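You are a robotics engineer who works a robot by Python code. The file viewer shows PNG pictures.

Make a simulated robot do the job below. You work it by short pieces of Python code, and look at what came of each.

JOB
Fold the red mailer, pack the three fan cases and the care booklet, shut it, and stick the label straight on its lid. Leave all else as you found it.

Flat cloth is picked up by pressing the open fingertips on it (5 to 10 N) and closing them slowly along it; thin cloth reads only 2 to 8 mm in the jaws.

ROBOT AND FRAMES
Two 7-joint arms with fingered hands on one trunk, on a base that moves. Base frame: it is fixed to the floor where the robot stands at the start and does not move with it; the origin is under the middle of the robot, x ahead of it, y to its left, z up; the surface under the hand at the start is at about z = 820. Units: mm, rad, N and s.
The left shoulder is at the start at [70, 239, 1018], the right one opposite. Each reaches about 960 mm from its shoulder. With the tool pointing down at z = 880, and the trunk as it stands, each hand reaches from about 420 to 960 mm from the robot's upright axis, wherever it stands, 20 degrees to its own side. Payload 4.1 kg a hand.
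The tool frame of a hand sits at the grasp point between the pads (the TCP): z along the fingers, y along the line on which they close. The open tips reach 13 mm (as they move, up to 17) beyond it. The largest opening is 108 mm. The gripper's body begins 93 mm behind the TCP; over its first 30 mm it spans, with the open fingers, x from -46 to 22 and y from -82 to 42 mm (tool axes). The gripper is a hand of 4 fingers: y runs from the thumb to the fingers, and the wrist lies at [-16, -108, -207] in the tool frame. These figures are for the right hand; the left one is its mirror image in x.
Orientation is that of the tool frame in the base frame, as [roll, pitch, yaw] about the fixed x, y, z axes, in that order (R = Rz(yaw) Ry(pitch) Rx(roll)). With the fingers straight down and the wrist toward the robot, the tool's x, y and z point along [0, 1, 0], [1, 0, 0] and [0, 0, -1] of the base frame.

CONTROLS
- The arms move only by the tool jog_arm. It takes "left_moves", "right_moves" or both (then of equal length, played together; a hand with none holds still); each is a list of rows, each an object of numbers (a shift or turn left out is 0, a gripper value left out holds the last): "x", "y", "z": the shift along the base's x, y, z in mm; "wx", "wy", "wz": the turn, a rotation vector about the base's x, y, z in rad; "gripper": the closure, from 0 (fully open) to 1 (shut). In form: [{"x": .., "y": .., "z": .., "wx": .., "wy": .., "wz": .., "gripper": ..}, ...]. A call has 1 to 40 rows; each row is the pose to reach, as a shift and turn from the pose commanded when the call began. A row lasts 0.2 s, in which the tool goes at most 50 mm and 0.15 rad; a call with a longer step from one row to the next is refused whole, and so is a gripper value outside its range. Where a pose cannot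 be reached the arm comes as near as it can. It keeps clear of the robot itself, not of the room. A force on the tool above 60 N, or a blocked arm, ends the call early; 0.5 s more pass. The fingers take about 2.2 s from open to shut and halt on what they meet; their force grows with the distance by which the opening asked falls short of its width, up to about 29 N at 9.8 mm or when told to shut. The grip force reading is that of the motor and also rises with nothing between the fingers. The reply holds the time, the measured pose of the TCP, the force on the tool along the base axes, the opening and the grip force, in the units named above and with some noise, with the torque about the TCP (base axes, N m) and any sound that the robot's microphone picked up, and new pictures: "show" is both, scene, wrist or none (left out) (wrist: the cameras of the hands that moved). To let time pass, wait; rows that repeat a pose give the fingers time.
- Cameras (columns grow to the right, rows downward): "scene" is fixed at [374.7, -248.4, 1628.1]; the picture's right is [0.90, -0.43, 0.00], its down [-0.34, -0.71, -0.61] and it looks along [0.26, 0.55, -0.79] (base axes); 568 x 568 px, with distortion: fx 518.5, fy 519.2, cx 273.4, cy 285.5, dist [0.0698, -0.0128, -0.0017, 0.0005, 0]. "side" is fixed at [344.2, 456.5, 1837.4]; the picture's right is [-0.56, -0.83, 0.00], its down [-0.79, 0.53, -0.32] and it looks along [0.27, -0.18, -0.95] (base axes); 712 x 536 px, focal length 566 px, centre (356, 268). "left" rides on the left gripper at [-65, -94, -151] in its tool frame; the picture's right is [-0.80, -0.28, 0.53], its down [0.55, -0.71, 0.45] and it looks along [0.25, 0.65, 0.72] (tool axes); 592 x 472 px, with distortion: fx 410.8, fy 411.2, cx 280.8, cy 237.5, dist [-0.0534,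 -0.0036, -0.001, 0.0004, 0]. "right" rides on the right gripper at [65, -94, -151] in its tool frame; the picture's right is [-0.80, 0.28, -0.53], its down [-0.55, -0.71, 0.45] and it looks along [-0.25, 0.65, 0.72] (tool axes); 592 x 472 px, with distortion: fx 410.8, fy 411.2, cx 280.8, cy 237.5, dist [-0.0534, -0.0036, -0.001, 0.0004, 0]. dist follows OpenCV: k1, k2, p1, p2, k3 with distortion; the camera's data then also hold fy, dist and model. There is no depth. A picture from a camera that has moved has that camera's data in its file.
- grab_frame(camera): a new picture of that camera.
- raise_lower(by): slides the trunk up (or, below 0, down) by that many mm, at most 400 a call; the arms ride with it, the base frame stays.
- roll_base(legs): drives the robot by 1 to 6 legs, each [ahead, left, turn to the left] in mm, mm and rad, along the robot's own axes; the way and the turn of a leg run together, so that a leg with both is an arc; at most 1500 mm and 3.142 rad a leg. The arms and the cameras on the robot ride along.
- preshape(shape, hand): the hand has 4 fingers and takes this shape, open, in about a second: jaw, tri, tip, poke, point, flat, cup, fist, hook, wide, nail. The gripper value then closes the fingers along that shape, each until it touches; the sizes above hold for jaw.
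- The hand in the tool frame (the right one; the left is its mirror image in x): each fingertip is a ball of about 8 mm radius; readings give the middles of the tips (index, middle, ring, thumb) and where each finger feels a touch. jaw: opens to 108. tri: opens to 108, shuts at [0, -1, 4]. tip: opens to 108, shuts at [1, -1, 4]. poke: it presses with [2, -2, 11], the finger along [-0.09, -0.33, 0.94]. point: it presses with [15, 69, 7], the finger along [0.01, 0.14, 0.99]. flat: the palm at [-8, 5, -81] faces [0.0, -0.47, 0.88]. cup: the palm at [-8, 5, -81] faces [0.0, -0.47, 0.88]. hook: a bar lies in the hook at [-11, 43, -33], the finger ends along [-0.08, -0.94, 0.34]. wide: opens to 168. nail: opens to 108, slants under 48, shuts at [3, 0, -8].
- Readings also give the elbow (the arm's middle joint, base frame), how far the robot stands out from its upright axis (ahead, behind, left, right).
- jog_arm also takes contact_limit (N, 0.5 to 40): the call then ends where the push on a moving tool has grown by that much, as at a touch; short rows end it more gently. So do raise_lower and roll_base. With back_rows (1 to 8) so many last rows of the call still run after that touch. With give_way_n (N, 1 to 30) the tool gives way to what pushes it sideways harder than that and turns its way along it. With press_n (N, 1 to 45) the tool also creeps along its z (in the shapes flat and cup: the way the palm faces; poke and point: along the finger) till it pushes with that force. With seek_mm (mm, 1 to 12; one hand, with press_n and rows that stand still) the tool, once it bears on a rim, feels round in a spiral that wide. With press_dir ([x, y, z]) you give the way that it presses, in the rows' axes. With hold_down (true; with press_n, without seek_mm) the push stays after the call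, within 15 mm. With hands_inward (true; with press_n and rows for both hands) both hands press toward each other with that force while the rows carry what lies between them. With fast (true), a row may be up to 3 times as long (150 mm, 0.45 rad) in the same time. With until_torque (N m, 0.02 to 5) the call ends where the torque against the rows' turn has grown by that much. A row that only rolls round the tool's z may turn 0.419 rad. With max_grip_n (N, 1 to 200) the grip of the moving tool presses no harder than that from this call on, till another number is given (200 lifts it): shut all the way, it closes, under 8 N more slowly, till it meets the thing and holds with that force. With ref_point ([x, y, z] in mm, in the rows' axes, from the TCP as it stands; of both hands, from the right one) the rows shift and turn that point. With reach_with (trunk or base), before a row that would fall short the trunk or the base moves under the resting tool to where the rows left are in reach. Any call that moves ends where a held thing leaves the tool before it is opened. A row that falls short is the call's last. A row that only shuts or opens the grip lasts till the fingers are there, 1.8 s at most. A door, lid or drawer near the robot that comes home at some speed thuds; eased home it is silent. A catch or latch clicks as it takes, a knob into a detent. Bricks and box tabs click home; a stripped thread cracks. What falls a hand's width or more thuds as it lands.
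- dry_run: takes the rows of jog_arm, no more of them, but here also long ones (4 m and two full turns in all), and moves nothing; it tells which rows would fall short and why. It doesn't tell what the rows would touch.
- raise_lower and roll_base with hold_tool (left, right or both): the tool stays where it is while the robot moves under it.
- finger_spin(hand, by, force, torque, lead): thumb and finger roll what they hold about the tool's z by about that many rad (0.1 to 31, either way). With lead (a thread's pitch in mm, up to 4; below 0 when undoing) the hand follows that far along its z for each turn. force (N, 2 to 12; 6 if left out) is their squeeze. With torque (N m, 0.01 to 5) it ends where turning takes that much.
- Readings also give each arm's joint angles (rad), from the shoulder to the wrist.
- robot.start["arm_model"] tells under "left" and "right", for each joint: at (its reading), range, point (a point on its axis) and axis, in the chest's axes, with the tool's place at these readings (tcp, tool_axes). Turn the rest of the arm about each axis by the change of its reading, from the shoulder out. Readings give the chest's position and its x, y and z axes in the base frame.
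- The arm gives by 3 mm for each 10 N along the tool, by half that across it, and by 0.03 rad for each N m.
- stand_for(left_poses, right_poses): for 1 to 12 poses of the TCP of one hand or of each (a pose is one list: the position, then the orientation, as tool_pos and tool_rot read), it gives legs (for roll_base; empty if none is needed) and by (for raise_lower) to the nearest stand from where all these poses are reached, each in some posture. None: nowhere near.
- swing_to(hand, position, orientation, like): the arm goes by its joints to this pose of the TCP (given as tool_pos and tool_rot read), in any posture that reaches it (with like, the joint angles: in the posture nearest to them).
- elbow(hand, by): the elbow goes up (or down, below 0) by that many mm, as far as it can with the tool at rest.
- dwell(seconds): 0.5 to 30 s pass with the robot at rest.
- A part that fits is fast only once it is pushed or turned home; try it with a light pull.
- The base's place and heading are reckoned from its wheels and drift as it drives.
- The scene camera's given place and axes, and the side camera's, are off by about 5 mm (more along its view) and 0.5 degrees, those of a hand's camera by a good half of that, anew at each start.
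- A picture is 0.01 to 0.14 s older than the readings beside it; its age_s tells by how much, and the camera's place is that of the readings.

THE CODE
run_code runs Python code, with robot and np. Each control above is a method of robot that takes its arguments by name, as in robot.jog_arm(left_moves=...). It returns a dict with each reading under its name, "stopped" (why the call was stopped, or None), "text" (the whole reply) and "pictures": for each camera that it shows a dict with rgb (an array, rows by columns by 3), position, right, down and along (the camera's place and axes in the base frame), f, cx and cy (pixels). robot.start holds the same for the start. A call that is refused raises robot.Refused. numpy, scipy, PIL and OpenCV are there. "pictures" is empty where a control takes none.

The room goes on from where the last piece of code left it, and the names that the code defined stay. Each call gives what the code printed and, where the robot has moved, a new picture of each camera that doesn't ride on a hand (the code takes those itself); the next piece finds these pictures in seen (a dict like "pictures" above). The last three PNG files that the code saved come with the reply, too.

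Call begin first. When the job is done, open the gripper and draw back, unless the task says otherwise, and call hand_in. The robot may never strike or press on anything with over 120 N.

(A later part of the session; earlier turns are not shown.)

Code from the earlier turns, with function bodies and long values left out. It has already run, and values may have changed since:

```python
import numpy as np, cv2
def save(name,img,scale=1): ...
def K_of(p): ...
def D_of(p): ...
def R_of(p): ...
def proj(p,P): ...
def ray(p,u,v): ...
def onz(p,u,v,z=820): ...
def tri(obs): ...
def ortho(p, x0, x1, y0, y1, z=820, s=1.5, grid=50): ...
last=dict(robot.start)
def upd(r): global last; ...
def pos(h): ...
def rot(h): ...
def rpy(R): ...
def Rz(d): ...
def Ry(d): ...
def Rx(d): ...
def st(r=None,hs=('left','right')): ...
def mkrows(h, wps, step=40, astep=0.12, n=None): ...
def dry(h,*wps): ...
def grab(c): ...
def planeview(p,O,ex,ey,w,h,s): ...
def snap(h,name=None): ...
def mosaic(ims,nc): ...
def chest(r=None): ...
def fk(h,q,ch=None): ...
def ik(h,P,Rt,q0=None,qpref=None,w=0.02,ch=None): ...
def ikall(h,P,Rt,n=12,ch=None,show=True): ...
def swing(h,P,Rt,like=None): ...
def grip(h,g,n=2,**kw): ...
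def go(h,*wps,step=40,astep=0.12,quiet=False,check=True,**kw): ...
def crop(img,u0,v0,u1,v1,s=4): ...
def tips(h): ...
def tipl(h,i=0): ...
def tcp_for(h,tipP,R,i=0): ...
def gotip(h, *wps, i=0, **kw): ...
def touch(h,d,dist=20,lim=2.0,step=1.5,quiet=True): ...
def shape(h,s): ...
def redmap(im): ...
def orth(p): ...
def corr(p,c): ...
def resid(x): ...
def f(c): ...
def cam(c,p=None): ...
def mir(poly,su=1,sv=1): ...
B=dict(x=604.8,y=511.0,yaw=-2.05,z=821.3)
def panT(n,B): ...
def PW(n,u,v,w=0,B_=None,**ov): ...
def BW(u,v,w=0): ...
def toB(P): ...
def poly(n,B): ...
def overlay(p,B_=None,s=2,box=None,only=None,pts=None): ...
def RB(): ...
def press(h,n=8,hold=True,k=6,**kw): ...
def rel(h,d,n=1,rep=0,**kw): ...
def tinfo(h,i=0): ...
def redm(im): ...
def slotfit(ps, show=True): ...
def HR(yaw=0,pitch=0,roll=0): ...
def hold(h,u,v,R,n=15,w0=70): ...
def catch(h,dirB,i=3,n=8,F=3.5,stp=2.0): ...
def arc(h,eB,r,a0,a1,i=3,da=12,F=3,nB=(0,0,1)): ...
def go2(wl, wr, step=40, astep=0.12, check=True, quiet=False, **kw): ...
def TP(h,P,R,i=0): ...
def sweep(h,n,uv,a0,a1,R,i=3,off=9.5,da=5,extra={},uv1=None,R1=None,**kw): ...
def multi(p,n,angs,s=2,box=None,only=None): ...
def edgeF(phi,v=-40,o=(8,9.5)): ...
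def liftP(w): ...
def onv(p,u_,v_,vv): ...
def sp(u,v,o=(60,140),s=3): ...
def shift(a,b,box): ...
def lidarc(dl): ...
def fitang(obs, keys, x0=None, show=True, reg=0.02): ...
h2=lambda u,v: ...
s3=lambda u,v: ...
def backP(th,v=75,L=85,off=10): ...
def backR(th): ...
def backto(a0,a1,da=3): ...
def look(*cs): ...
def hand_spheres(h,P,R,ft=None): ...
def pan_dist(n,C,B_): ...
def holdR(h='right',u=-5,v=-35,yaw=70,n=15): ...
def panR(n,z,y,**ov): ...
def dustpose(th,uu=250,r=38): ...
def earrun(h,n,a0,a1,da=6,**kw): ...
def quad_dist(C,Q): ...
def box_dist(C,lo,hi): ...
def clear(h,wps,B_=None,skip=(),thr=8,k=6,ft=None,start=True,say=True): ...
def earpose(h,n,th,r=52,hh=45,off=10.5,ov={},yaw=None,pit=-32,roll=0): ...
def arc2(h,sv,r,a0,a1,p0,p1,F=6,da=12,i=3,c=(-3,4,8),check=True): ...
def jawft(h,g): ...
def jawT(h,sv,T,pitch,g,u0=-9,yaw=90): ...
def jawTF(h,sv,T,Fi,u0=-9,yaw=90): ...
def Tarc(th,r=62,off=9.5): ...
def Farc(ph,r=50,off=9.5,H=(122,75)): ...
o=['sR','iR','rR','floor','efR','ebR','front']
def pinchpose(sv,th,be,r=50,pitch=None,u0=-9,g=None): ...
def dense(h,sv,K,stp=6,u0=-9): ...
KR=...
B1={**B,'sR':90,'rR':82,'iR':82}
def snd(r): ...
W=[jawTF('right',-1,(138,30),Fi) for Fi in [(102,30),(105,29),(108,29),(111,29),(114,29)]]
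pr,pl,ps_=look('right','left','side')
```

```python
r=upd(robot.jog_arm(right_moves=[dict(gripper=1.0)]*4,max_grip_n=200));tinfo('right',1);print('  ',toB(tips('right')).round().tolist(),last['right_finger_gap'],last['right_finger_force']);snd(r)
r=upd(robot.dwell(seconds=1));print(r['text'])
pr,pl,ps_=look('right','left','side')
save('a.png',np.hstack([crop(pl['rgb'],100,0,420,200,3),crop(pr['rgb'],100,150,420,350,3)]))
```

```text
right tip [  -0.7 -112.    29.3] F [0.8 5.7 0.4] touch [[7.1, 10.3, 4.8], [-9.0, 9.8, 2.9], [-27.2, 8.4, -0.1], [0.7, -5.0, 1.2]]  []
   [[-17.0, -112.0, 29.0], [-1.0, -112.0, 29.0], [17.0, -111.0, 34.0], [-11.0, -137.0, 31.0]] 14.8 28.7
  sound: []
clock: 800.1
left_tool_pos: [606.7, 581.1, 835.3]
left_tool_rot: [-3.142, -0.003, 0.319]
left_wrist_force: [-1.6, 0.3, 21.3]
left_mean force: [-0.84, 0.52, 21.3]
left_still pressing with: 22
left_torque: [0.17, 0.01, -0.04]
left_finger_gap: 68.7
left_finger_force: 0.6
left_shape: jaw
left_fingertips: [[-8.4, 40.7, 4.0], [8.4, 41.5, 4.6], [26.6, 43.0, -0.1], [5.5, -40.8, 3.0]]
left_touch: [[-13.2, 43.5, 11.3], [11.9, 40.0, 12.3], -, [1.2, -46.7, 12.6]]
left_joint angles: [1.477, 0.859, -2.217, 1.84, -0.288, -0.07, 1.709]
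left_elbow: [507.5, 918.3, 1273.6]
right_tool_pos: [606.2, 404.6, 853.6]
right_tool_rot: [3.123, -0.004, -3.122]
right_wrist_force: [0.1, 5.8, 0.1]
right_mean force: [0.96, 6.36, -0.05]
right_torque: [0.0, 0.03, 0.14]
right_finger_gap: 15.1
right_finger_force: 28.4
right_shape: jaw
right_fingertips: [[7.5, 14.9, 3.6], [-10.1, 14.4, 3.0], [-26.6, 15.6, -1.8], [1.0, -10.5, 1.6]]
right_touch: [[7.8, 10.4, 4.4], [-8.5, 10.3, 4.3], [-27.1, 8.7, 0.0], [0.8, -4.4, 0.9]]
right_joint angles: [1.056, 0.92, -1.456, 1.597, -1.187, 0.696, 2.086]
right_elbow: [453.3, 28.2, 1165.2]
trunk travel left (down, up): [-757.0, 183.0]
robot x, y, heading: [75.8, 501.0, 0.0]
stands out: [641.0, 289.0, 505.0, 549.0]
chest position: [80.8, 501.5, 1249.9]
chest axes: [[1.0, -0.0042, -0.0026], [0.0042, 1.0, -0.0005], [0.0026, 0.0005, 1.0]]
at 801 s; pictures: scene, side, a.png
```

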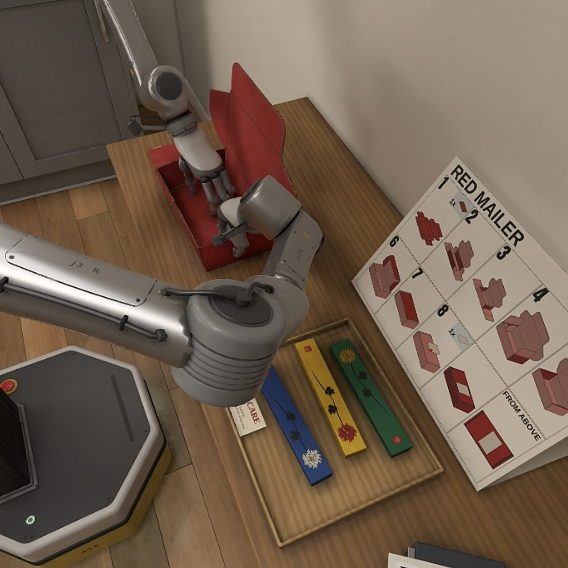

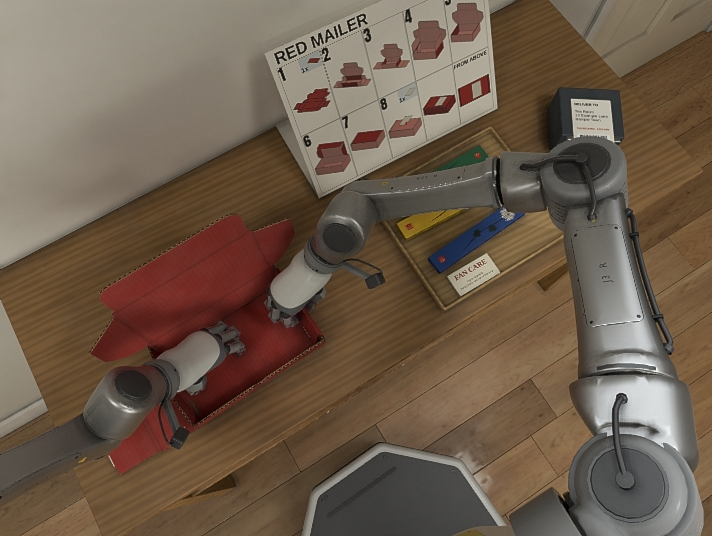

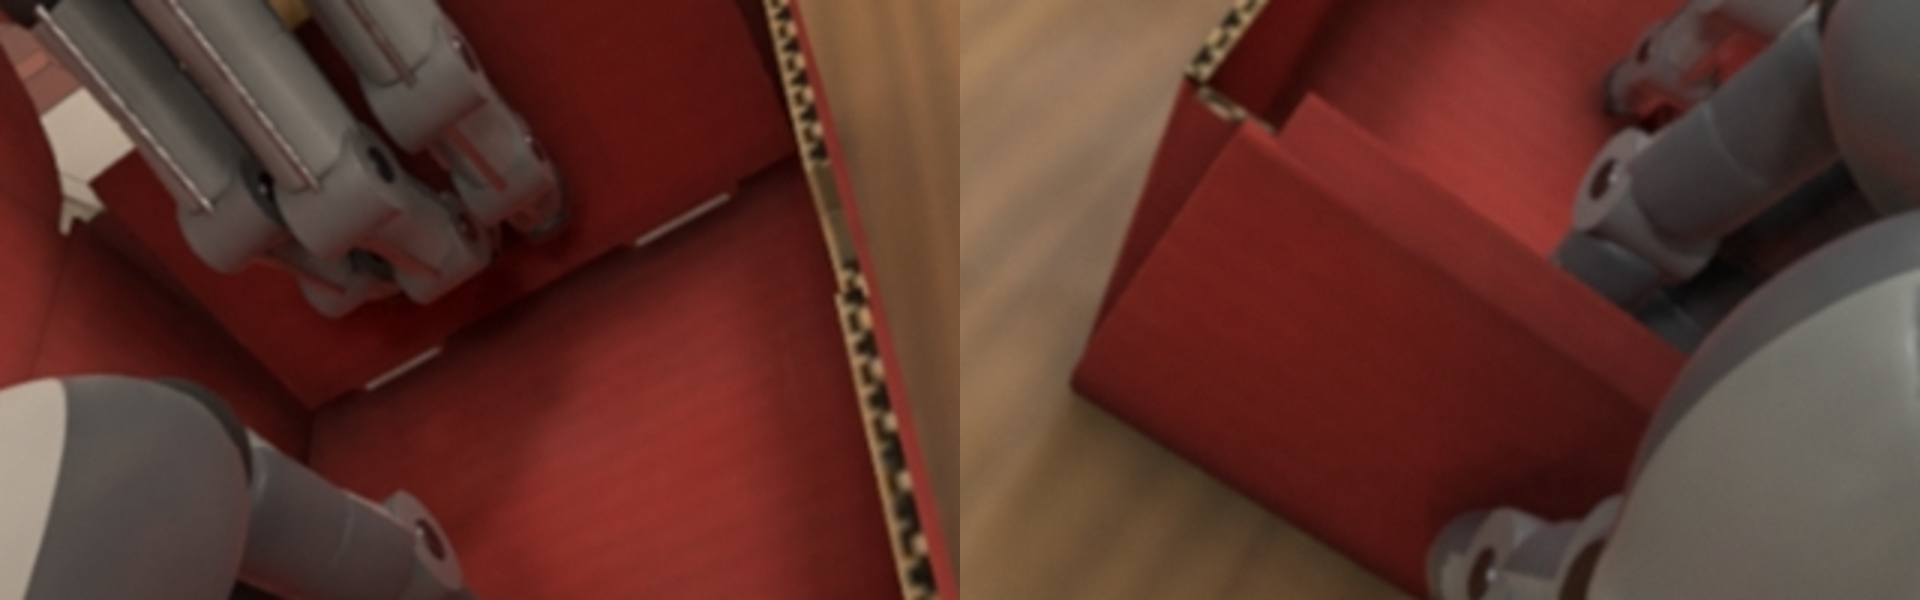

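```python
grip('right',0.76,n=2);tinfo('right',1);print(last['right_finger_gap'],last['right_finger_force'])
R=HR(90,0)
go('right',(BW(-9,-123.5,17),R),step=4,quiet=True);tinfo('right',1);print('  ',toB(tips('right')).round().tolist(),last['right_finger_gap'],last['right_finger_force'])
pl0,=look('left')
r=upd(robot.jog_arm(right_moves=[dict(gripper=1.0)]*5));tinfo('right',1);print('  ',toB(tips('right')).round().tolist(),last['right_finger_gap'],last['right_finger_force']);snd(r)
pr,pl,ps_=look('right','left','side')
save('a.png',np.hstack([crop(pl0['rgb'],100,0,420,200,3),crop(pl['rgb'],100,0,420,200,3)]))
```

```text
right tip [   0.5 -104.6   29.1] F [0.2 0.7 0.4] touch [[9.6, 13.9, 4.7], [-8.4, 14.7, 5.1], [-26.7, 13.9, 1.2], None]  []
28.5 0.1
right tip [   1.5 -106.7   14.4] F [-0.2  1.7  1.4] touch [[9.8, 12.7, 4.5], None, [-26.7, 12.0, 0.3], None]  []
   [[-19.0, -106.0, 14.0], [1.0, -107.0, 14.0], [18.0, -109.0, 19.0], [-9.0, -142.0, 15.0]] 27.4 0.1
right tip [   3.1 -117.3   11.9] F [ 1.6 -7.5 -0.3] touch [[8.2, 9.1, 2.5], [-10.8, 8.6, 3.1], [-26.6, 8.4, -0.7], [1.8, -0.4, 0.9]]  []
   [[-15.0, -118.0, 12.0], [3.0, -117.0, 12.0], [20.0, -117.0, 16.0], [-9.0, -136.0, 15.0]] 12.3 28.5
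  sound: []
at 808 s; pictures: scene, side, a.png
```

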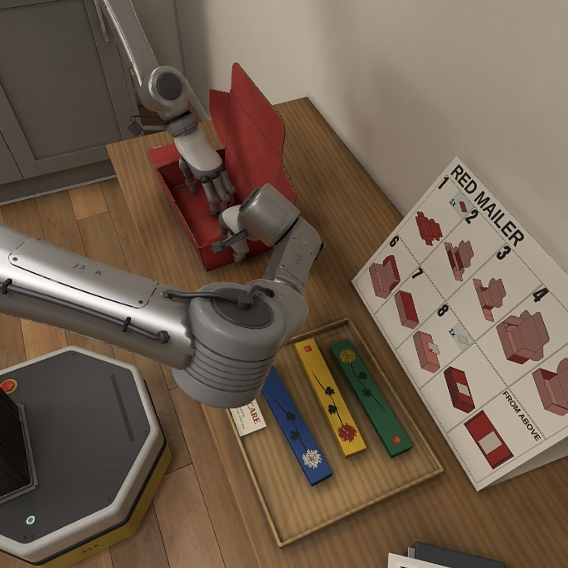

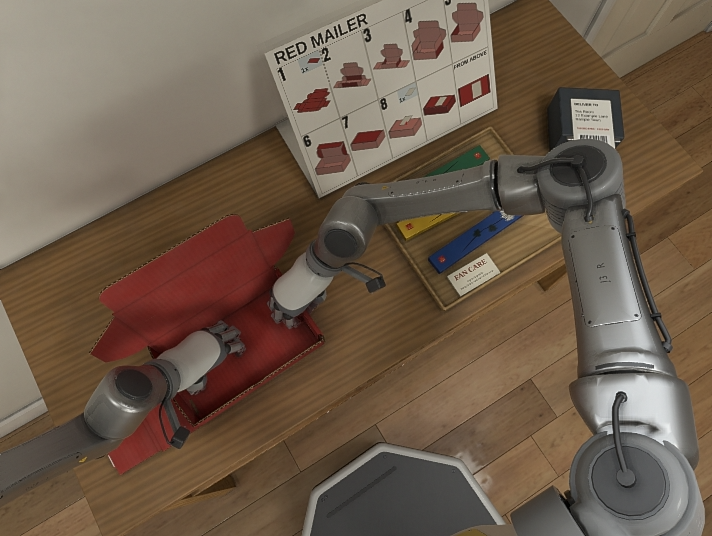

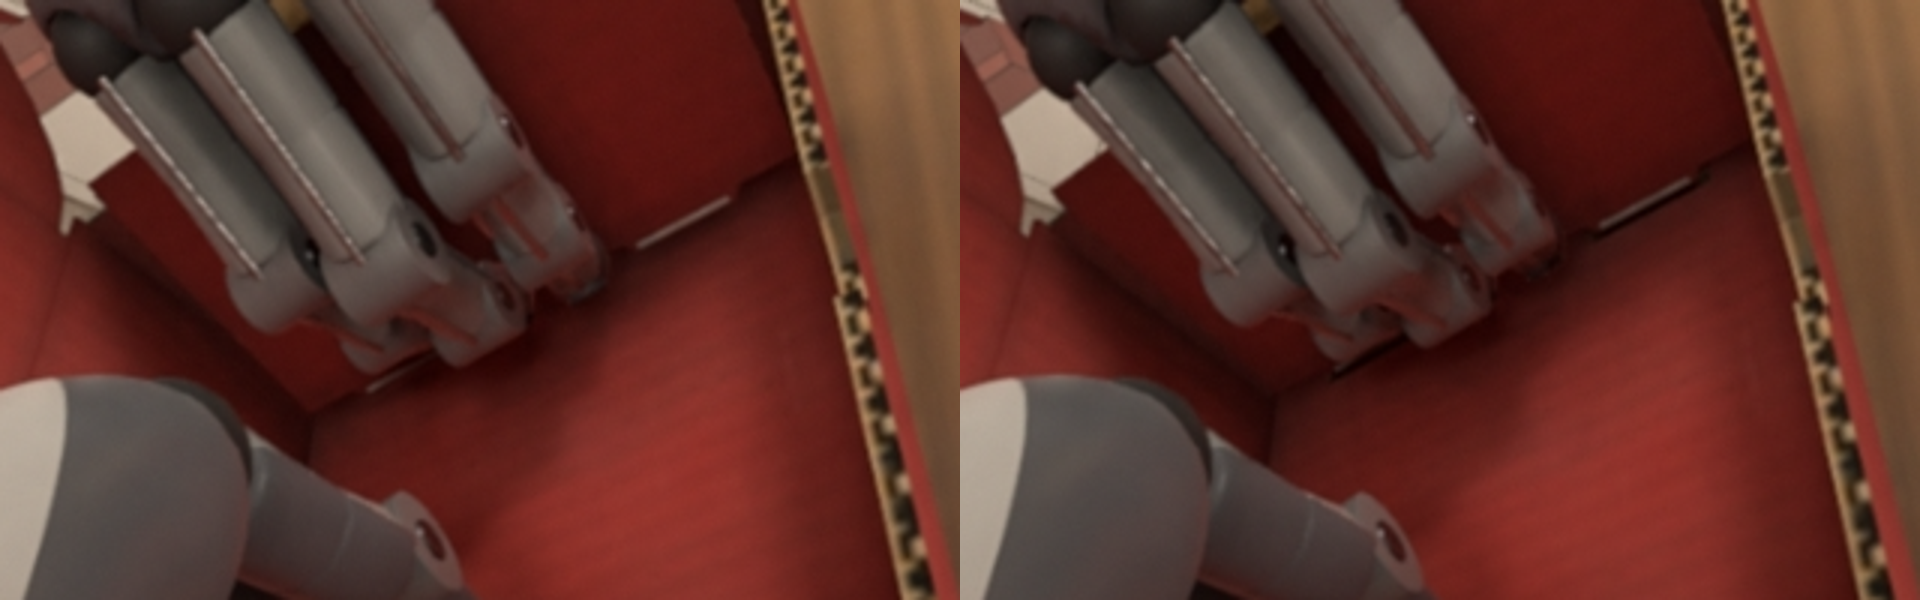

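```python
print([k for k in r.keys()]);print(r['text'][:300])
r=grip('right',0.8,n=3);print(r['text'][:200]);snd(r);tinfo('right',1);print(last['right_finger_gap'],last['right_finger_force'])
pl0,=look('left')
r=grip('right',0.6,n=2);snd(r);tinfo('right',1)
r=go('right',(pos('right')+[0,0,50],None),step=10,quiet=True);snd(r);tinfo('right',1)
pr,pl,ps_=look('right','left','side')
save('a.png',np.hstack([crop(pl0['rgb'],100,0,420,200,3),crop(pl['rgb'],100,0,420,200,3)]));save('b.png',pr['rgb'],2)
```

```text
['stopped', 'text', 'clock', 'left_tool_pos', 'left_tool_rot', 'left_wrist_force', 'left_mean force', 'left_still pressing with', 'left_torque', 'left_finger_gap', 'left_finger_force', 'left_shape', 'left_fingertips', 'left_touch', 'left_joint angles', 'left_elbow', 'right_tool_pos', 'right_tool_rot', 'right_wrist_force', 'right_mean force', 'right_torque', 'right_finger_gap', 'right_finger_force', 'right_shape', 'right_fingertips', 'right_touch', 'right_joint angles', 'right_elbow', "right joints allow a turn about the tool's z of", 'trunk travel left (down, up)', 'robot x, y, heading', 'stands out', 'chest position', 'chest axes', 'pictures']
clock: 807.3
left_tool_pos: [606.5, 579.7, 834.6]
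left_tool_rot: [3.14, -0.003, 0.319]
left_wrist_force: [0.0, 2.7, 20.9]
left_mean force: [-0.69, 2.03, 21.44]
left_still pressing with: 22
left_torque: [0.04, 0.01, -0.06]
left_finger_gap: 69.0
left_finger_force: 0.4
left_shape: jaw
left_fingertips: 
clock: 810.4
left_tool_pos: [605.4, 580.5, 835.5]
left_tool_rot: [-3.142, -0.003, 0.319]
left_wrist_force: [0.3, 1.1, 21.2]
left_mean force: [-0.68, 1.3, 20.98]
left_still pressing with: 22
left_torqu
  sound: []
right tip [   3.1 -110.9   11.9] F [-0.2  0.8  0.4] touch [[9.6, 12.8, 2.9], [-9.6, 13.3, 4.0], None, None]  []
24.6 0.1
  sound: []
right tip [   2.9 -100.5   11. ] F [0.5 0.7 0.2] touch [[9.8, 23.8, 5.8], None, None, None]  []
  sound: []
right tip [  0.6 -97.2  65.4] F [-0.4  0.8  0. ] touch None  []
at 814 s; pictures: scene, side, a.png, b.png
```

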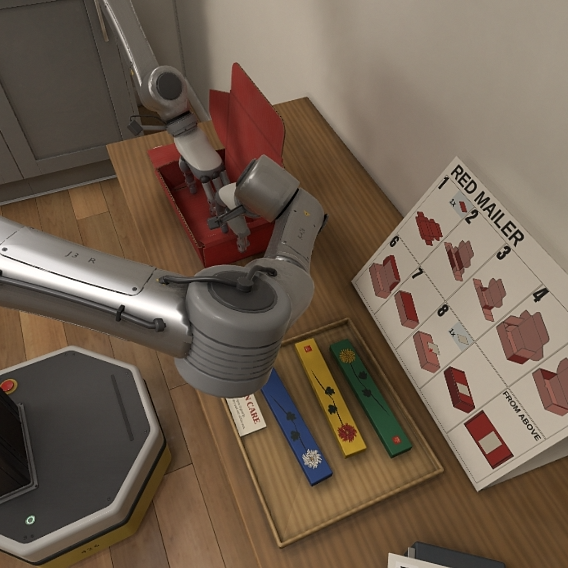

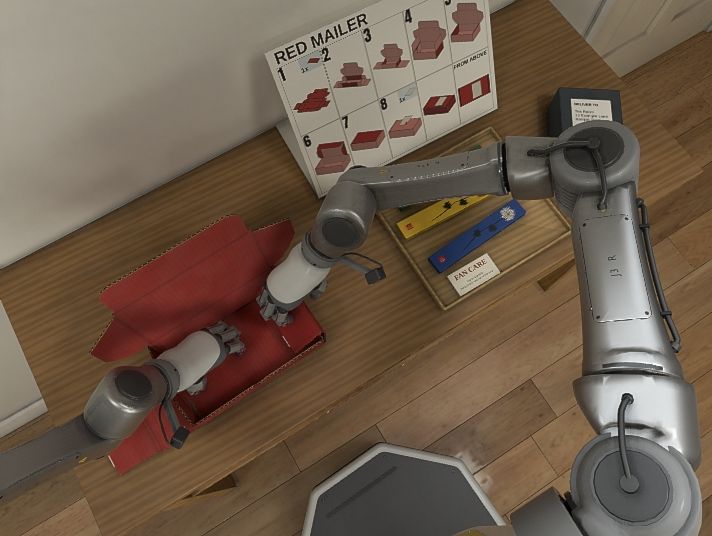

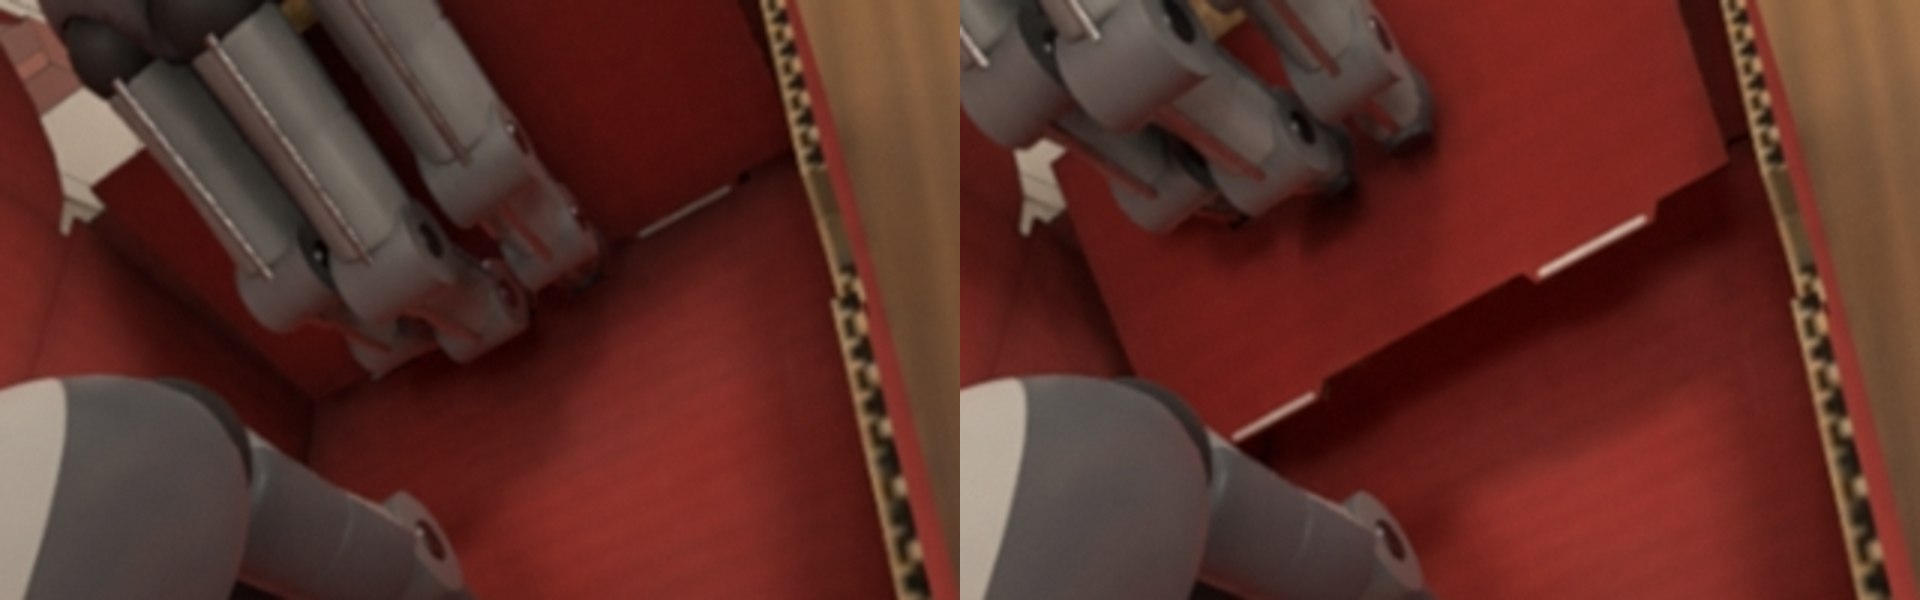

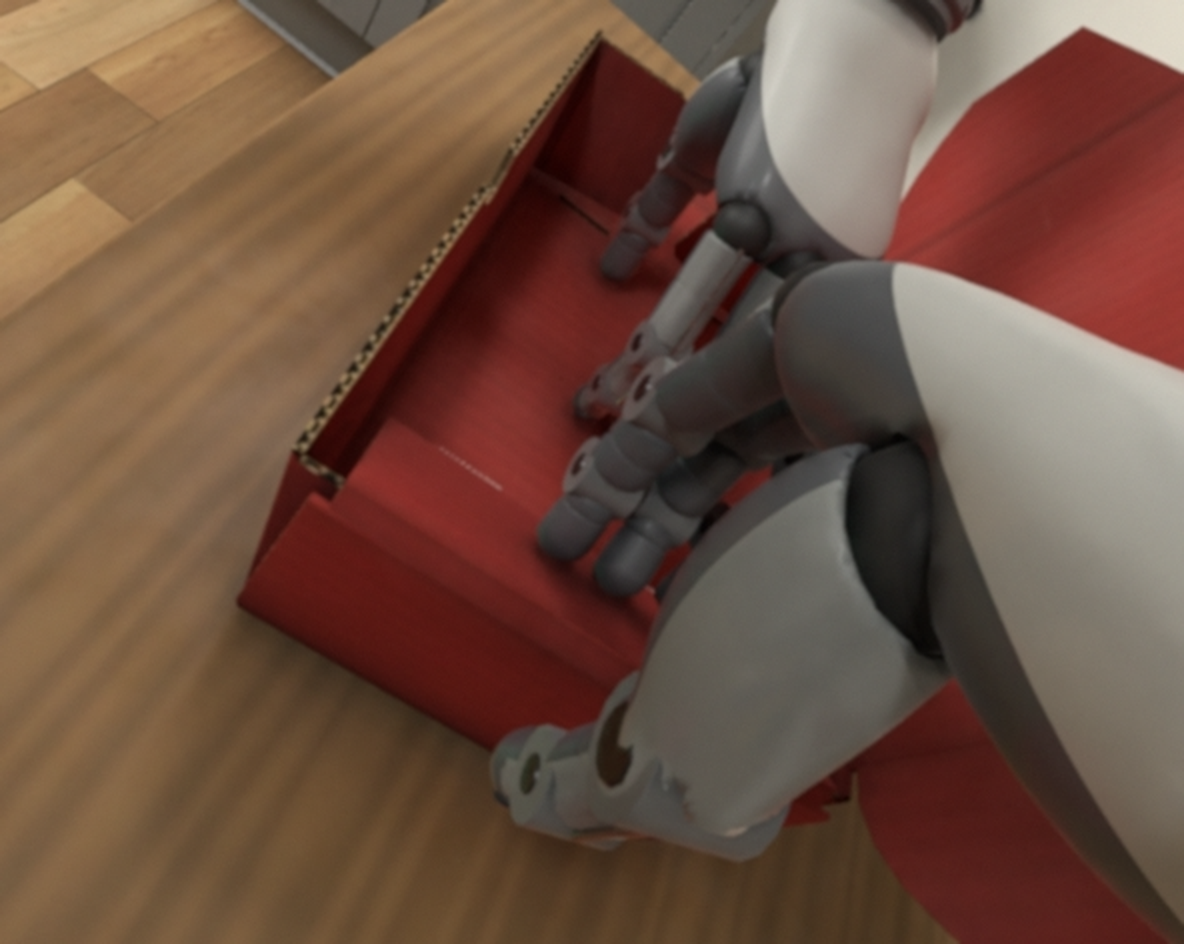

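```python
def raw(h): print('  TCP',toB(pos(h)).round(1),'ft',last[h+'_fingertips'],'gap',last[h+'_finger_gap'],'gf',last[h+'_finger_force'])
K=[((156,62),(94,64)),((142,52),(86,52)),((139,40),(88,38)),((139,28),(93,27)),((139,17),(98,16))]
W=dense('right',-1,K,stp=4);r=go('right',*W,W[-1],quiet=True);tinfo('right',1);raw('right');snd(r)
R=HR(90,0)
r=go('right',(BW(-9,-122,20),R,0.8),(BW(-9,-124,20),R,0.88),(BW(-9,-126,20),R,1.0),(BW(-9,-126,20),R,1.0),(BW(-9,-126,20),R,1.0),quiet=True);snd(r)
r=grip('right',1.0,n=3);tinfo('right',1);raw('right');snd(r)
pl0,pr0=look('left','right')
r=upd(robot.jog_arm(right_moves=[dict(z=0.)]*8,press_n=12,press_dir=[0,0,-1]));tinfo('right',1);raw('right');snd(r)
pl,pr=look('left','right')
save('a.png',np.vstack([np.hstack([crop(p['rgb'],100,0,420,200,3) for p in(pl0,pl)]),np.hstack([crop(p['rgb'],100,100,420,300,3) for p in(pr0,pr)])]))
```

```text
right tip [ -0.8 -98.5  12.9] F [-0.1 -0.3 -0.4] touch [[7.8, 13.9, 5.5], [-9.9, 13.3, 6.7], None, None]  []
  TCP [ -10.6 -119.6   17.8] ft [[7.7, 20.9, 4.0], [-9.6, 21.1, 5.1], [-26.8, 22.4, -0.2], [-1.5, -20.9, 4.2]] gap 24.4 gf 0.1
  sound: []
  sound: []
right tip [   2.7 -116.2   17. ] F [ 1.  -2.2  0.3] touch [[8.2, 5.8, 3.1], [-8.7, 5.7, 1.4], [-27.0, 6.0, -0.3], [0.8, -2.3, 0.4]]  []
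  TCP [  -6.5 -126.9   18.7] ft [[7.5, 11.1, 2.0], [-9.2, 10.7, 1.7], [-27.6, 10.8, 0.3], [1.6, -8.9, 1.6]] gap 11.0 gf 29.2
  sound: []
right tip [   2.7 -117.    18.5] F [-0.6 -5.3 11.6] touch [[8.8, 4.9, 2.9], [-9.6, 4.9, 0.5], [-27.4, 5.3, -0.5], [0.8, -4.3, 1.5]]  []
  TCP [  -7.2 -127.    19.2] ft [[7.6, 9.5, 2.7], [-9.9, 10.0, 0.8], [-26.8, 10.9, -1.0], [1.6, -8.9, 1.6]] gap 11.7 gf 28.9
  sound: []
at 824 s; pictures: scene, side, a.png
```

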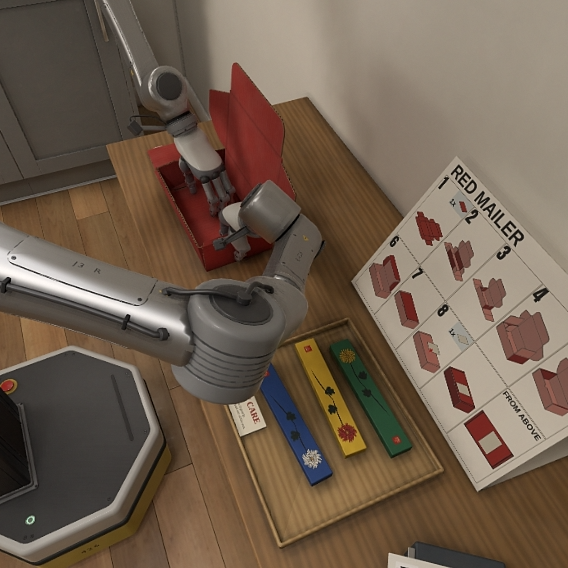

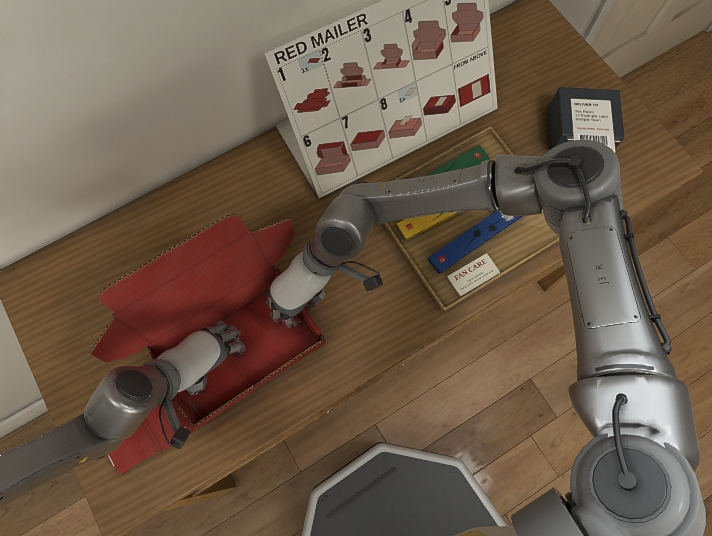

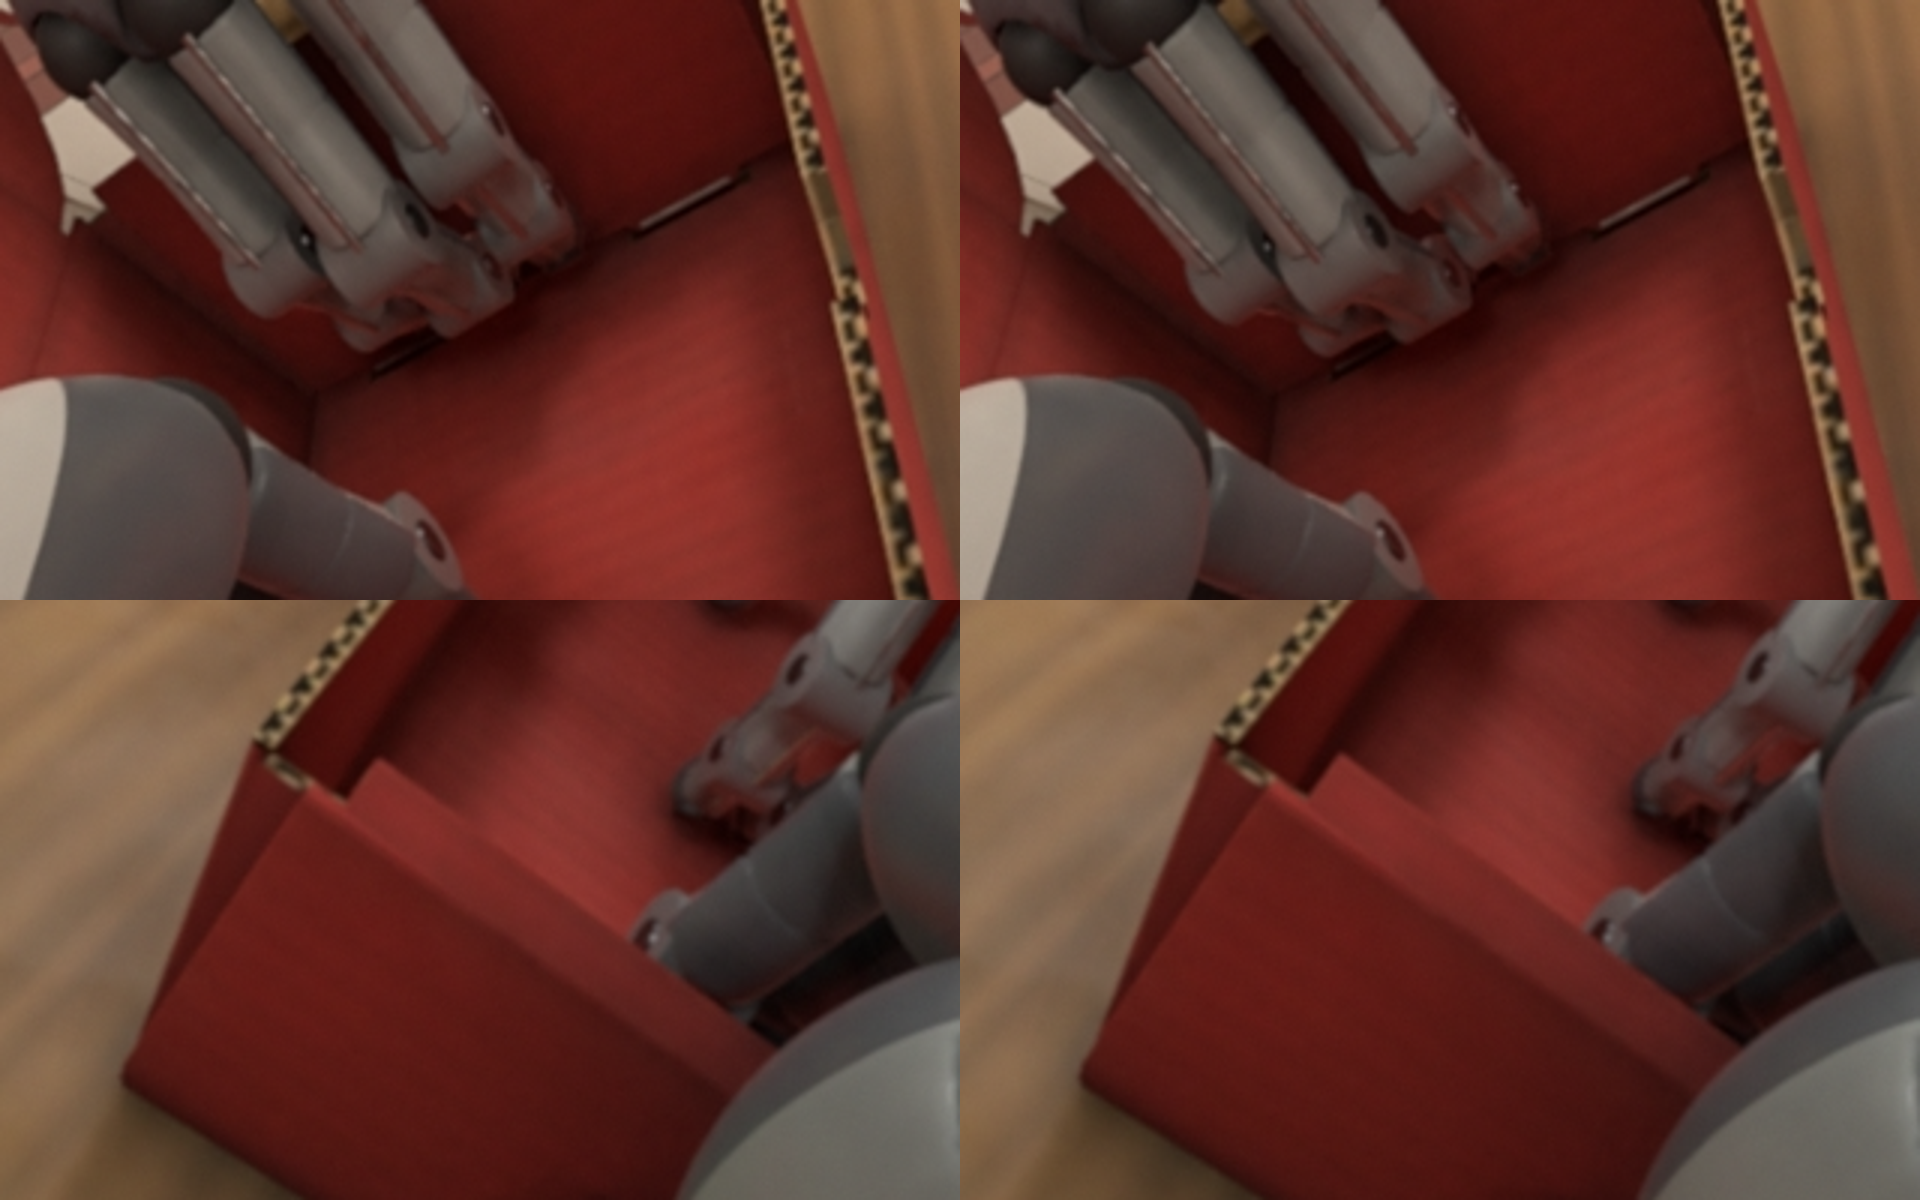

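```python
R=HR(90,0)
def slog(r):
    s=[l for l in r['text'].split('\n') if any(k in l.lower() for k in('sound','click','hear','micro'))]
    if s: print('  SOUND',s)
_upd=upd
def upd(r):
    slog(r)
    for h in('left','right'):
        if h+'_tool_pos' in r and h+'_touch' not in r: last[h+'_touch']=None
    return _upd(r)
P0=pos('right')
for g,dv in[(0.9,0.5),(0.85,2.5),(0.78,6),(0.7,10)]:
    go('right',*[(BW(-8,-126.5+dv,20),R,g)]*3,quiet=True);tinfo('right',1);raw('right')
    p,=look('left');globals()['im%d'%int(g*100)]=crop(p['rgb'],200,20,400,160,4)
save('a.png',mosaic([im90,im85,im78,im70],2))
```

```text
right tip [   2.  -112.2   13.6] F [ 1.  -3.4  0.9] touch [[7.6, 4.6, 2.9], None, [-27.3, 4.2, 1.2], [0.0, -6.5, 2.9]]  []
  TCP [  -7.5 -125.4   16.3] ft [[8.1, 11.1, 2.8], [-9.5, 13.2, 2.8], [-26.7, 10.3, 0.7], [1.2, -12.1, 3.1]] gap 12.1 gf 5.4
right tip [   1.2 -108.8   16.2] F [-0.3 -0.2 -0.3] touch [[8.2, 6.0, 3.5], None, None, [-0.1, -7.9, 3.2]]  []
  TCP [  -8.7 -122.9   19.3] ft [[7.9, 12.1, 4.4], [-9.9, 14.1, 3.2], [-27.0, 13.2, -0.4], [0.2, -14.9, 3.3]] gap 14.7 gf 0.0
right tip [   2.7 -101.4   15. ] F [ 0.5  0.5 -0.4] touch [None, [-9.4, 13.4, 5.9], None, None]  []
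  TCP [  -6.9 -121.9   18.6] ft [[8.8, 20.3, 3.5], [-9.5, 20.6, 3.5], [-26.7, 20.0, -0.6], [-1.0, -21.4, 2.7]] gap 24.9 gf 0.1
right tip [  1.4 -91.   17.4] F [-0.5  0.1  0.4] touch [None, [-10.7, 16.6, 7.8], None, None]  []
  TCP [  -8.3 -114.9   21.3] ft [[8.4, 24.7, 5.0], [-9.7, 23.9, 4.0], [-27.2, 23.3, -0.3], [-2.7, -25.4, 3.4]] gap 32.3 gf 0.1
at 830 s; pictures: scene, side, a.png
```

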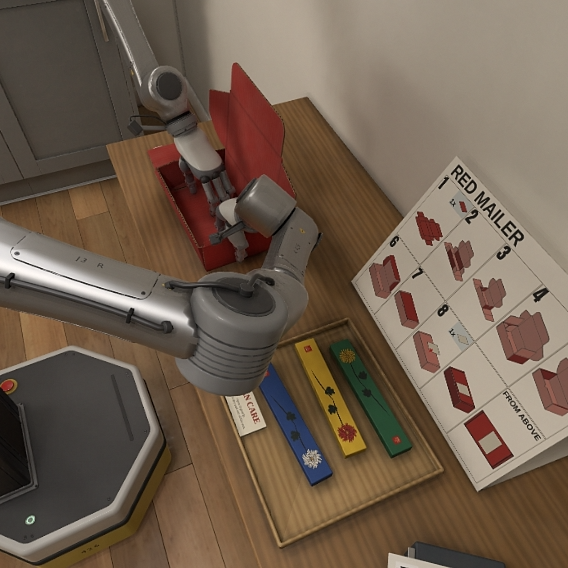

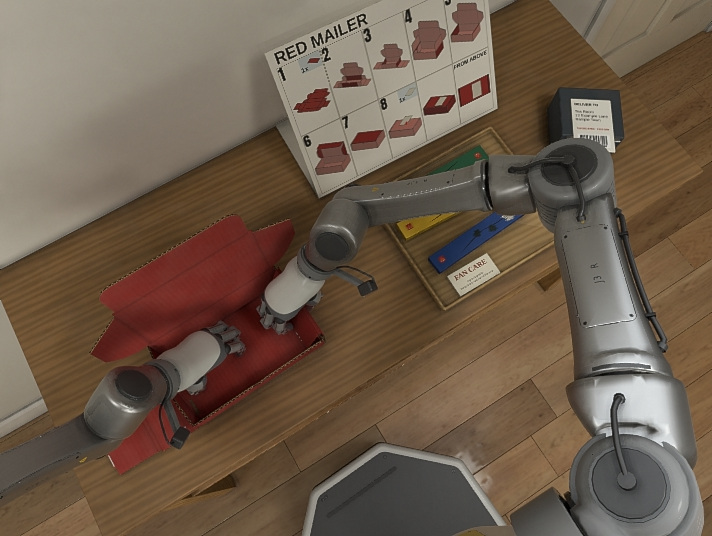

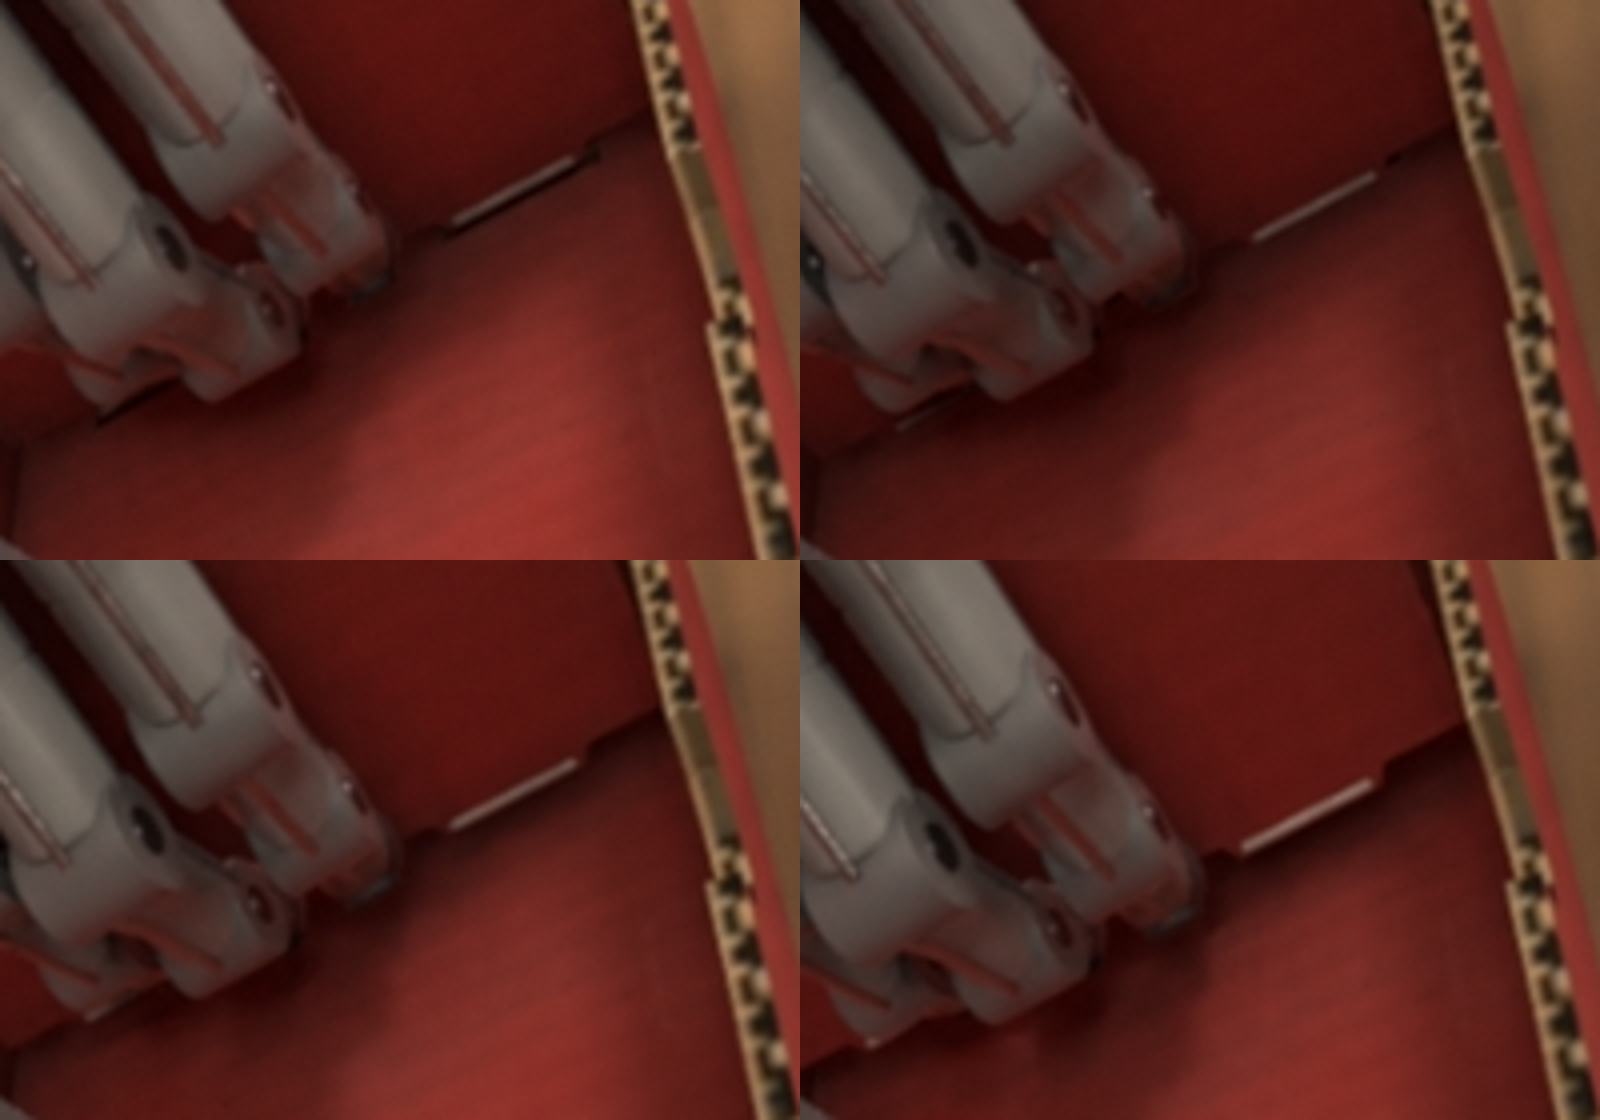

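```python
R=HR(90,-12)
go('right',(BW(-8,-118,22),R,0.74),(BW(-8,-121,22),R,0.8),(BW(-8,-124,22),R,0.86),(BW(-8,-126,22),R,0.92),(BW(-8,-126,22),R,1.0),(BW(-8,-126,22),R,1.0),quiet=True)
grip('right',1.0,n=3);tinfo('right',1);raw('right')
ims=[];p,=look('left');ims.append(crop(p['rgb'],200,20,400,160,4))
for pt in(-3,6,14):
    go('right',*[(BW(-8,-126,21.5),HR(90,pt))]*2,astep=0.04,quiet=True);tinfo('right',1);raw('right');print(last['right_torque'])
    p,=look('left');ims.append(crop(p['rgb'],200,20,400,160,4))
save('a.png',mosaic(ims,2))
```

```text
right tip [   2.4 -116.1   21.2] F [ 2.1 -1.2 -0.5] touch [[10.0, 5.4, 1.6], [-9.7, 4.3, 1.4], [-27.4, 5.4, -2.0], [0.6, -5.8, 2.6]]  []
  TCP [  -7.7 -127.    21.5] ft [[9.0, 9.0, 2.9], [-10.1, 10.6, 2.5], [-26.7, 10.4, 0.5], [0.6, -9.8, 2.1]] gap 9.2 gf 29.0
right tip [   1.6 -116.1   19.6] F [ 3.1 -0.1 -1.7] touch [[8.8, 3.8, 3.0], [-9.3, 3.6, 0.8], [-27.4, 4.0, -0.8], [1.0, -4.6, 2.7]]  []
  TCP [  -7.3 -125.6   20.5] ft [[8.9, 9.3, 3.2], [-8.8, 9.5, 1.5], [-26.7, 10.0, 0.3], [1.4, -11.2, 1.4]] gap 9.9 gf 28.3
[-0.01, 0.03, 0.01]
right tip [  -0.4 -116.8   19.5] F [ 0.6  1.9 -4.2] touch [[8.5, 4.0, 3.4], [-7.6, 4.4, 2.9], [-28.2, 3.3, -0.1], [1.1, -4.7, 1.8]]  []
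  TCP [  -8.8 -125.3   20.6] ft [[8.8, 9.6, 2.9], [-8.4, 8.5, 0.2], [-27.5, 8.7, -1.4], [1.4, -11.2, 1.4]] gap 8.9 gf 29.2
[0.12, 0.06, 0.02]
right tip [  -0.8 -116.7   20. ] F [ 0.1  4.4 -5.2] touch [[7.4, 3.6, 3.8], [-3.8, 3.7, 7.3], [-27.2, 3.1, 1.4], [0.9, -6.3, 1.6]]  []
  TCP [  -8.4 -125.6   22.1] ft [[8.0, 8.3, 2.9], [-7.5, 9.2, -0.1], [-27.5, 8.7, -1.4], [1.7, -12.2, 1.4]] gap 8.8 gf 28.8
[0.32, 0.04, -0.01]
at 842 s; pictures: scene, side, a.png
```

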